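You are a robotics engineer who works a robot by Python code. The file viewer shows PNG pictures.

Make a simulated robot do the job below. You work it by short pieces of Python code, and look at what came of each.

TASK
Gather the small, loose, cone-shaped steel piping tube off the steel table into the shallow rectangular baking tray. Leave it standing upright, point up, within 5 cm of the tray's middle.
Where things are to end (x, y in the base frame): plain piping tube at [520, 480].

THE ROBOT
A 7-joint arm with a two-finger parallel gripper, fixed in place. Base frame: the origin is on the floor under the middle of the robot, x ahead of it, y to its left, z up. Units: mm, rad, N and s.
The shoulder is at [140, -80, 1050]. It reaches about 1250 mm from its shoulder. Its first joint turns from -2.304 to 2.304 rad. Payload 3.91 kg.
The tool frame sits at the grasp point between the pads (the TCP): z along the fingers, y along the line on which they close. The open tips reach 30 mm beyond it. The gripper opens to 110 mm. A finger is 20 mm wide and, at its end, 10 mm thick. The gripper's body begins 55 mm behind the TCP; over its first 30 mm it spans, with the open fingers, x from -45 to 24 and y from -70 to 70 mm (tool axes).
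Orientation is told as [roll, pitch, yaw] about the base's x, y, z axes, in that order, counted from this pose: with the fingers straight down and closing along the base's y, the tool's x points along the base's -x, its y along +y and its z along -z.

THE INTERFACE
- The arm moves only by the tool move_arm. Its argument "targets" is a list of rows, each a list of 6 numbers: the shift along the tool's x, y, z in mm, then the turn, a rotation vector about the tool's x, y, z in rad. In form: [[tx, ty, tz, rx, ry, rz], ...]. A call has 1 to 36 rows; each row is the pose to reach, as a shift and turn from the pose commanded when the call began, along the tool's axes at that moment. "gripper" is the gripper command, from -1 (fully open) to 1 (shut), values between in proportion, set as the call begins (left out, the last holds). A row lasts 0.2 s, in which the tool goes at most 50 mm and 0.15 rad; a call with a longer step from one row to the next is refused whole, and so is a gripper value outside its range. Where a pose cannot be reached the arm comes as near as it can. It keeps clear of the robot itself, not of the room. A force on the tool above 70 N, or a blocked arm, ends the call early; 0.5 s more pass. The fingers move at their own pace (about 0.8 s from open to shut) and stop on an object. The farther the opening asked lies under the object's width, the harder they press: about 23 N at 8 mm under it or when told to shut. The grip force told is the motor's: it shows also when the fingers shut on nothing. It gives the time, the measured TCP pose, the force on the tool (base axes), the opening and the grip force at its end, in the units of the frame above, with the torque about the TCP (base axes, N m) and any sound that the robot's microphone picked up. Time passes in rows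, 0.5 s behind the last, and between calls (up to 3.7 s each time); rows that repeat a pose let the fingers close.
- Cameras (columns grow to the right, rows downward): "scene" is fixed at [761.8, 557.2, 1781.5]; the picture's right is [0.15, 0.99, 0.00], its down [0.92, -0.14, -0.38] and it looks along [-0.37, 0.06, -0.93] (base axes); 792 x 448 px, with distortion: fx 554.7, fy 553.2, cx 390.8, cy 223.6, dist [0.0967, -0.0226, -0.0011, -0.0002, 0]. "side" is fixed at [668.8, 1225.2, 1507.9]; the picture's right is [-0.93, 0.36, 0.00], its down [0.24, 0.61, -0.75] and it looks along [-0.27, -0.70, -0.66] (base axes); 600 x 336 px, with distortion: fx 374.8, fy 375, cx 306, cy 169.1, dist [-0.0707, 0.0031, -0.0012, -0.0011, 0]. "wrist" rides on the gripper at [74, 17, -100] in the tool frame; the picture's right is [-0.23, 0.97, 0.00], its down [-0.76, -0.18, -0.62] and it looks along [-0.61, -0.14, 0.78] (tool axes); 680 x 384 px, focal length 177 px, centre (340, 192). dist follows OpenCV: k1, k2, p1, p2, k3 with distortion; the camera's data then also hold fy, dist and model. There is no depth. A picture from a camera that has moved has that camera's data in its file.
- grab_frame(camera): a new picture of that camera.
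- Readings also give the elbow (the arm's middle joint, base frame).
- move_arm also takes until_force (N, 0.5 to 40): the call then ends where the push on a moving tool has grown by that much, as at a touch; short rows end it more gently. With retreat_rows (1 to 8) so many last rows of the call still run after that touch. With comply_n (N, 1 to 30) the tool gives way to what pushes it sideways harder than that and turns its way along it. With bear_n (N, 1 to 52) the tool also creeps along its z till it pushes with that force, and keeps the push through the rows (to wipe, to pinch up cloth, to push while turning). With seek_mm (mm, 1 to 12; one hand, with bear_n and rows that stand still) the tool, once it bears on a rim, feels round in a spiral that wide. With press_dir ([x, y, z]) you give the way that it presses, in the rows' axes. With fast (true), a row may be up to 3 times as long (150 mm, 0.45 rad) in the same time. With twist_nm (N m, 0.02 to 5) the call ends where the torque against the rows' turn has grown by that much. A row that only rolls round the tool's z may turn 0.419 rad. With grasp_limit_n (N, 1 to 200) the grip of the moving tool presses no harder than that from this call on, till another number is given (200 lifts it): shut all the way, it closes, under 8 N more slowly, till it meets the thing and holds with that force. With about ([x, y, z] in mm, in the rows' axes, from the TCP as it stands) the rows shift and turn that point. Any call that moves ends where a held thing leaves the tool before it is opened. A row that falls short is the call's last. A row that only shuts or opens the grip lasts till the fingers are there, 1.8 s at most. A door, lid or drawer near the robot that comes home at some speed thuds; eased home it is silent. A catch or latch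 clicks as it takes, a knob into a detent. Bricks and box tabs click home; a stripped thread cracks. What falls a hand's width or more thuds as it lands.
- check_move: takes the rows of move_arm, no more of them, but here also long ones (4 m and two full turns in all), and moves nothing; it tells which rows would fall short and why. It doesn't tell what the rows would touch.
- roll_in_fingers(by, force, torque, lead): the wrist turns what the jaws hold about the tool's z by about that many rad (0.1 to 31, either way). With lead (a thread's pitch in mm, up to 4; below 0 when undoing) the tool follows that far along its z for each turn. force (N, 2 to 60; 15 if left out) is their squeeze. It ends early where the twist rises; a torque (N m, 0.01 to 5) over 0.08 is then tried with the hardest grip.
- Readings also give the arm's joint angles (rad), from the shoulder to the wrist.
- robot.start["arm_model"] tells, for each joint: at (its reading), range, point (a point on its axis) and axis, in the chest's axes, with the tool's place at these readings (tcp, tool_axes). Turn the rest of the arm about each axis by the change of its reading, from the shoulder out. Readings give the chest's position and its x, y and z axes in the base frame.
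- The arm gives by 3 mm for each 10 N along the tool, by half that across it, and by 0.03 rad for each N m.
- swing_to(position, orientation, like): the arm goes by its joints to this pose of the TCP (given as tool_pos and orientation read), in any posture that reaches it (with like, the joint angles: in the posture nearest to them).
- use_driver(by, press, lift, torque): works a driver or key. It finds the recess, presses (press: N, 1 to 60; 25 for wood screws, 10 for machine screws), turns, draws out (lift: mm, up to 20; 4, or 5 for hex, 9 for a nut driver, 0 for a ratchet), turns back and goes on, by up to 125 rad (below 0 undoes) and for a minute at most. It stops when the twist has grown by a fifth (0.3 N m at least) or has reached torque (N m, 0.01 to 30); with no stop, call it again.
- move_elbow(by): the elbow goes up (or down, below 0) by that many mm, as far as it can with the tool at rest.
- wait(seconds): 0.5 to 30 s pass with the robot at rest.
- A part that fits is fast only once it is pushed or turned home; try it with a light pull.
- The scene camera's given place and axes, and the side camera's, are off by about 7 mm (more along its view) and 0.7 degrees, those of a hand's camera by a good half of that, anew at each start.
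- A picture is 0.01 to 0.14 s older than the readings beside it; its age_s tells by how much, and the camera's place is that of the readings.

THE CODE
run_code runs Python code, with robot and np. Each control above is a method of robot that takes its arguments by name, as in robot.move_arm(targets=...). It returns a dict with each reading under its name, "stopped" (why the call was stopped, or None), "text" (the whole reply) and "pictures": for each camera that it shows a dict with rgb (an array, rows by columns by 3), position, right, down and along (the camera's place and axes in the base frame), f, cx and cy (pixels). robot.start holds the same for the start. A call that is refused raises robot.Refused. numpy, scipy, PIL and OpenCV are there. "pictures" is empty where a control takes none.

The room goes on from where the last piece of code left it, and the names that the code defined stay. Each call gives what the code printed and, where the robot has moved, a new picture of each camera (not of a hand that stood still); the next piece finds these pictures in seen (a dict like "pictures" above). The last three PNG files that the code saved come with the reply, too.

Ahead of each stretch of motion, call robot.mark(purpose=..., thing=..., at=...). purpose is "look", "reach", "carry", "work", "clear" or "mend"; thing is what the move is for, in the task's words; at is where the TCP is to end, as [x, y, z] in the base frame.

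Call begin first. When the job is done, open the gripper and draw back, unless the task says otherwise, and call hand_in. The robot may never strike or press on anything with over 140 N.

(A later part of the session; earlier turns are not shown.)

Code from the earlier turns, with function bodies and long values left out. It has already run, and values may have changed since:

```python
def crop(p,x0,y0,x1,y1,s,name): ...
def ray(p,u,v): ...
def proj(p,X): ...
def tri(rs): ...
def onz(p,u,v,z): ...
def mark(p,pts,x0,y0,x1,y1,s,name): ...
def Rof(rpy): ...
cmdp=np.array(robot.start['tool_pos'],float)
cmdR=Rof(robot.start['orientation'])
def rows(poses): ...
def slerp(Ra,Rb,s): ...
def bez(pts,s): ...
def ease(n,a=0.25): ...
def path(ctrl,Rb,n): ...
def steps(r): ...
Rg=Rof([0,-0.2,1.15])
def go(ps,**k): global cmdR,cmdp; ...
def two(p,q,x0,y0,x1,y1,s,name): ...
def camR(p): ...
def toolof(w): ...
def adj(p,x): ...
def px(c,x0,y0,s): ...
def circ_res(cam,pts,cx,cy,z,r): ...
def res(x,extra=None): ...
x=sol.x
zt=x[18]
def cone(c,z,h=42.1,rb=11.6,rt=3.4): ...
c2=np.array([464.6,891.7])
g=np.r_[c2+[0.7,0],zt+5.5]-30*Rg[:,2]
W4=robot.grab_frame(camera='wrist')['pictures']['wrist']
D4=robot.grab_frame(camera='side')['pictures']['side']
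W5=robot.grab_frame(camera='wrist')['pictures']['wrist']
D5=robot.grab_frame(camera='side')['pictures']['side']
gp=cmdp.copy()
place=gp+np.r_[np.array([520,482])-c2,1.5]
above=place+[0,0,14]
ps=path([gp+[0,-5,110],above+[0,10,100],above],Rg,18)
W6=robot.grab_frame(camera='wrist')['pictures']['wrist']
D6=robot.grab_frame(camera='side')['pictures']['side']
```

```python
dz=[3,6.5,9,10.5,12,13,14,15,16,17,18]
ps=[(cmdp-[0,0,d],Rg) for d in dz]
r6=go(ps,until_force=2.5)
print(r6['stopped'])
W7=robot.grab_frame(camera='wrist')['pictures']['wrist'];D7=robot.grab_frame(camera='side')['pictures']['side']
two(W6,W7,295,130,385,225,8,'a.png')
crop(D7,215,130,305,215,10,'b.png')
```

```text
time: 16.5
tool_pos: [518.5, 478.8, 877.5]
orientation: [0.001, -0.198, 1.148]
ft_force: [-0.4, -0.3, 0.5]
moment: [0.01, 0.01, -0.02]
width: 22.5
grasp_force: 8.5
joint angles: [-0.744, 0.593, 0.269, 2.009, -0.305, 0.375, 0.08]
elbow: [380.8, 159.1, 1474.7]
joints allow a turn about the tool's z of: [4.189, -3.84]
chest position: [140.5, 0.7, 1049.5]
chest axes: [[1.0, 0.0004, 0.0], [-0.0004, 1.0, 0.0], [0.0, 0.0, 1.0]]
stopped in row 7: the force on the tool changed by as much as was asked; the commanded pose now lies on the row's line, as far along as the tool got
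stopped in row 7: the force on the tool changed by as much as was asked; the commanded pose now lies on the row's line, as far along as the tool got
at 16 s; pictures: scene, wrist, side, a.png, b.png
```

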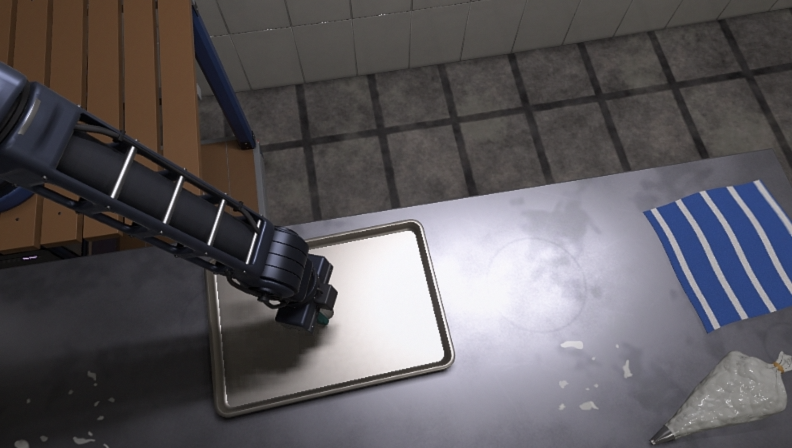

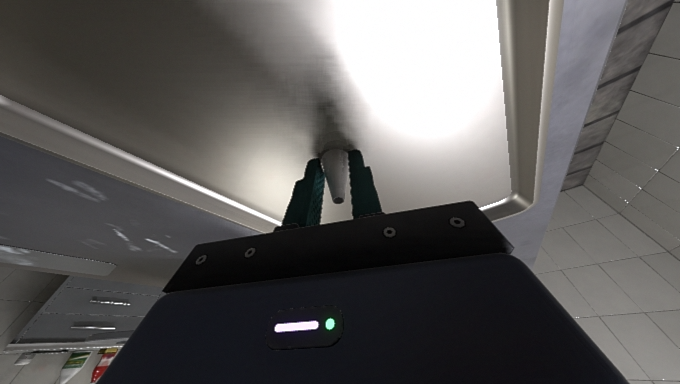

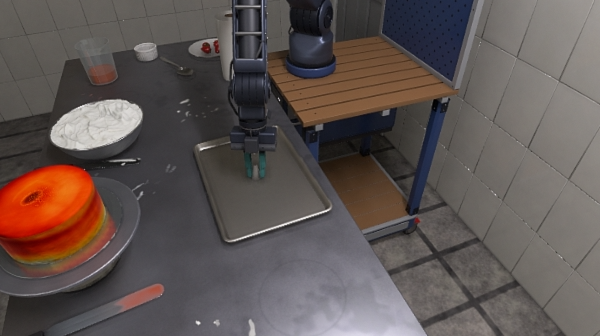

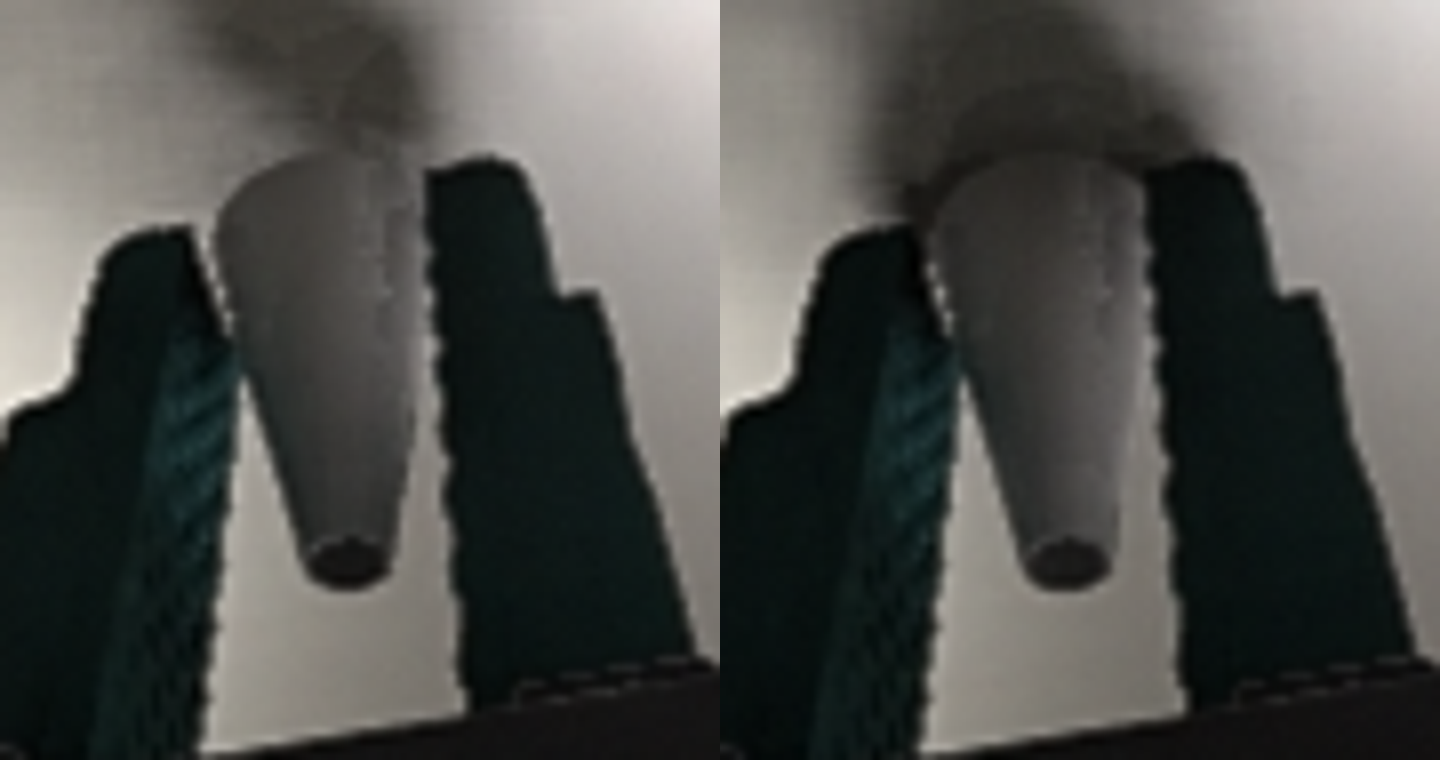

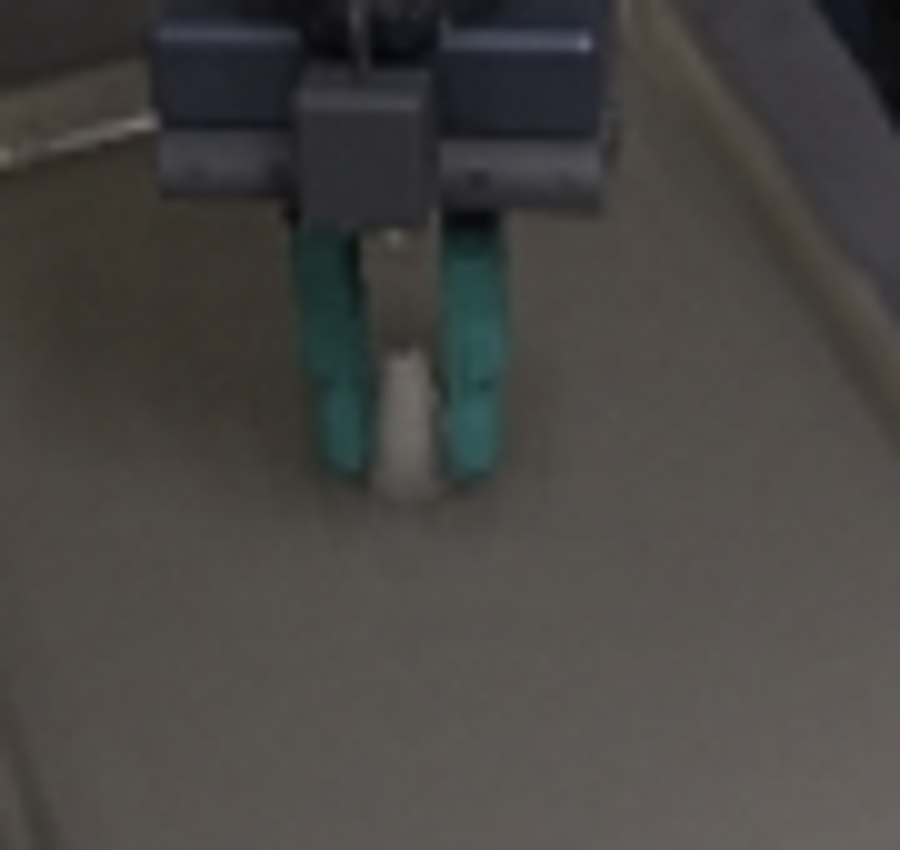

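```python
cmdp=np.array(r6['tool_pos'],float); cmdR=Rg
end=cmdp-150*Rg[:,2]
robot.mark(purpose='clear',thing='piping tube',at=[float(v) for v in end])
r7=robot.move_arm(targets=[[0,0,0,0,0,0]],gripper=-0.1);print(r7['text'])
assert r7['width']>45
r8=go(path([end],Rg,7),gripper=-1)
W8=robot.grab_frame(camera='wrist')['pictures']['wrist'];D8=robot.grab_frame(camera='side')['pictures']['side'];S8=robot.grab_frame(camera='scene')['pictures']['scene']
crop(W8,290,60,370,140,10,'a.png')
crop(D8,215,130,305,215,10,'b.png')
crop(S8,280,275,370,355,10,'c.png')
```

```text
time: 17.4
tool_pos: [518.4, 477.1, 877.3]
orientation: [0.001, -0.198, 1.148]
ft_force: [0.0, -0.2, 0.2]
mean force: [-0.01, 0.05, 0.49]
moment: [0.0, 0.05, 0.0]
width: 60.3
grasp_force: 0.0
joint angles: [-0.744, 0.592, 0.269, 2.011, -0.305, 0.375, 0.08]
elbow: [383.6, 156.5, 1476.4]
joints allow a turn about the tool's z of: [4.189, -3.84]
chest position: [140.5, 0.7, 1049.5]
chest axes: [[1.0, 0.0004, -0.0001], [-0.0004, 1.0, 0.0], [0.0001, 0.0, 1.0]]
time: 19.3
tool_pos: [505.5, 451.2, 1025.3]
orientation: [0.001, -0.198, 1.148]
ft_force: [-0.5, 0.6, -0.4]
moment: [0.0, 0.01, -0.02]
width: 109.6
grasp_force: 0.1
joint angles: [-0.618, 0.358, 0.398, 2.019, -0.182, 0.6, -0.03]
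elbow: [314.3, 64.4, 1542.8]
joints allow a turn about the tool's z of: [4.189, -3.84]
chest position: [140.5, 0.7, 1049.5]
chest axes: [[1.0, 0.0004, 0.0], [-0.0004, 1.0, 0.0], [0.0, 0.0, 1.0]]
at 19 s; pictures: scene, wrist, side, a.png, b.png, c.png
```

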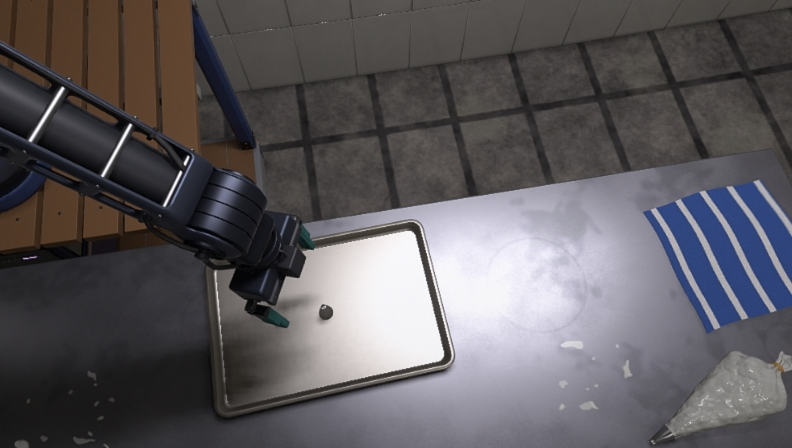

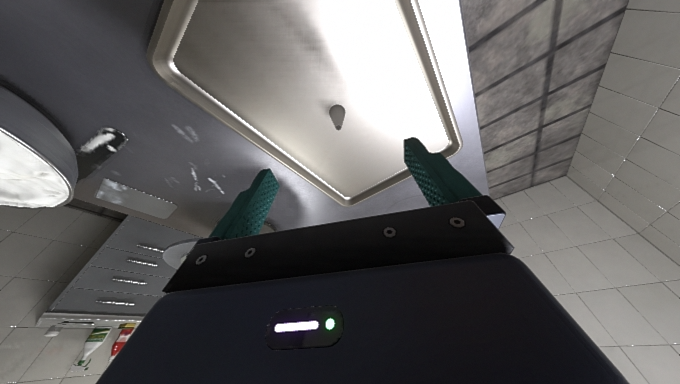

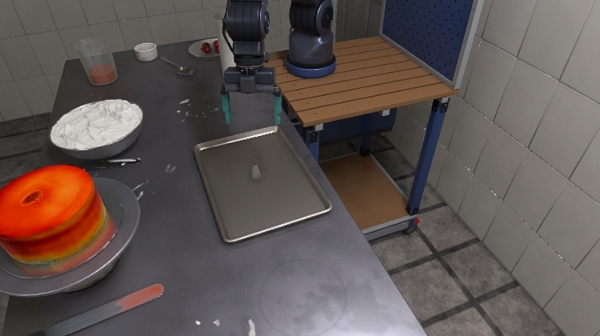

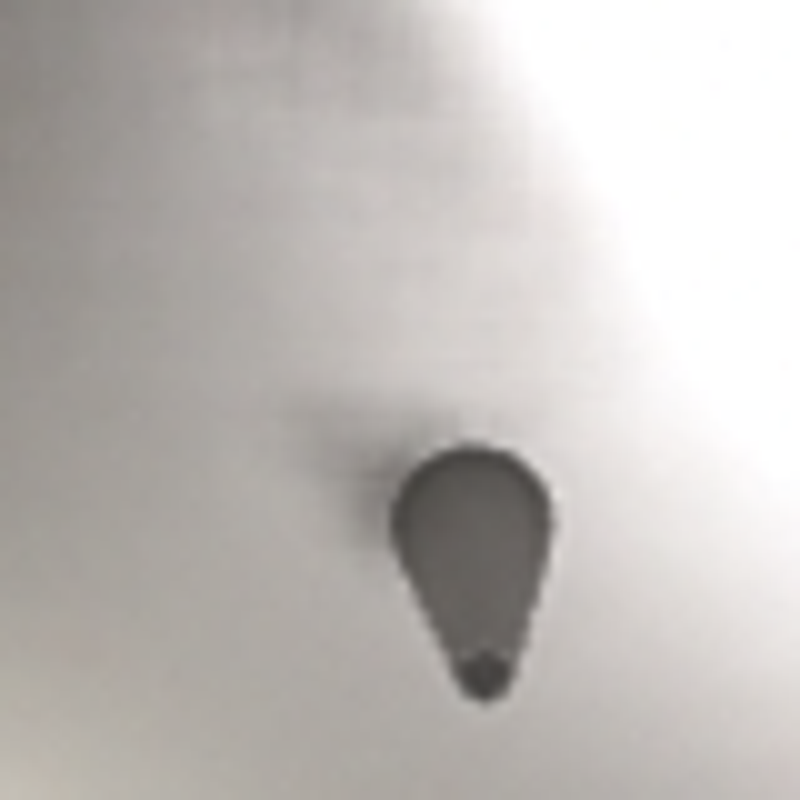

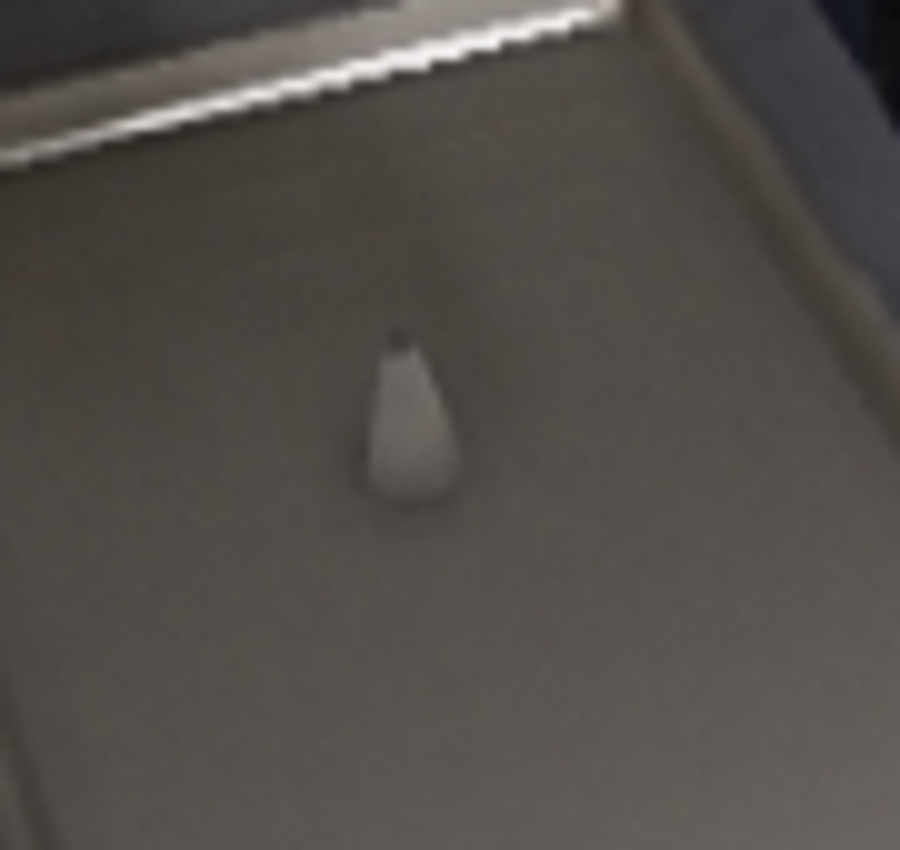

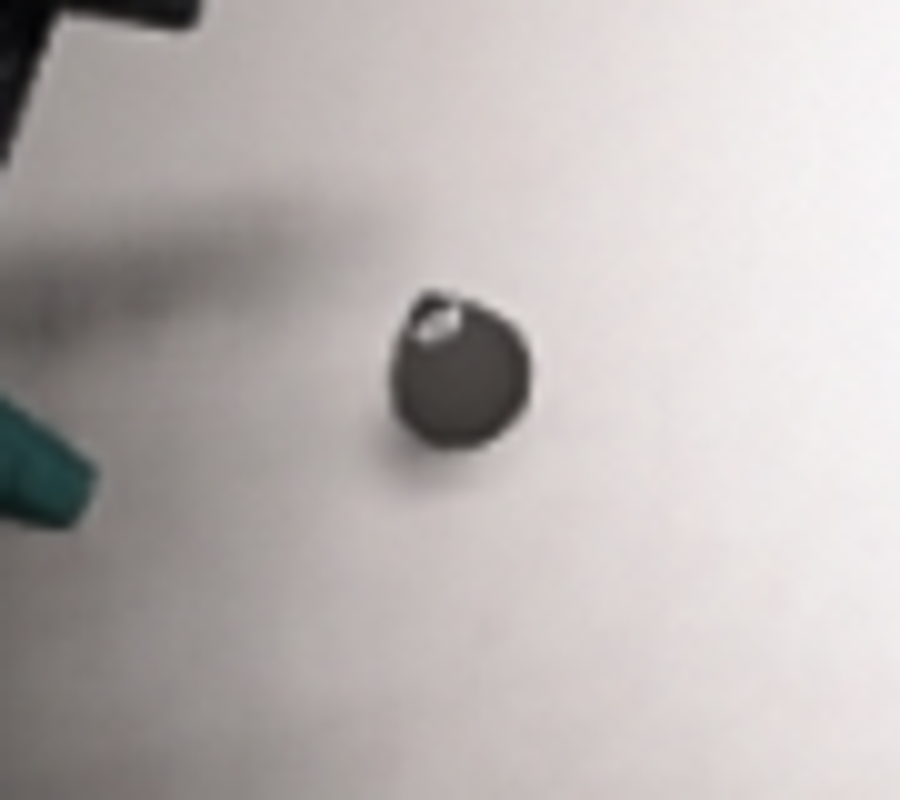

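```python
s,d,w=adj(S8,x[:6]),adj(D8,x[6:12]),adj(W8,x[12:18])
b=tri([ray(s,*px((461,376),280,275,10)),ray(d,*px((414,474),215,130,10)),ray(w,*px((472,522),290,60,10))])
t_=tri([ray(s,*px((435,312),280,275,10)),ray(d,*px((398,340),215,130,10)),ray(w,*px((485,676),290,60,10))])
print(b,t_); v=t_[0]-b[0]; print('tilt deg',np.degrees(np.arctan2(np.hypot(*v[:2]),v[2])),'from goal',np.linalg.norm(b[0][:2]-[520,480]),'from tray middle',np.linalg.norm(b[0][:2]-x[35:43].reshape(4,2).mean(0)))
```

```text
(array([519.872, 482.854, 840.534]), [1.5, 0.7, 2.0]) (array([519.894, 482.879, 886.157]), [1.7, 0.2, 1.8])
tilt deg 0.041481591379258664 from goal 2.8572524256989036 from tray middle 3.585635086124476
at 19 s; pictures: none, as the robot has not moved
```

Request:
hand_in()

```text
Handed in.
```

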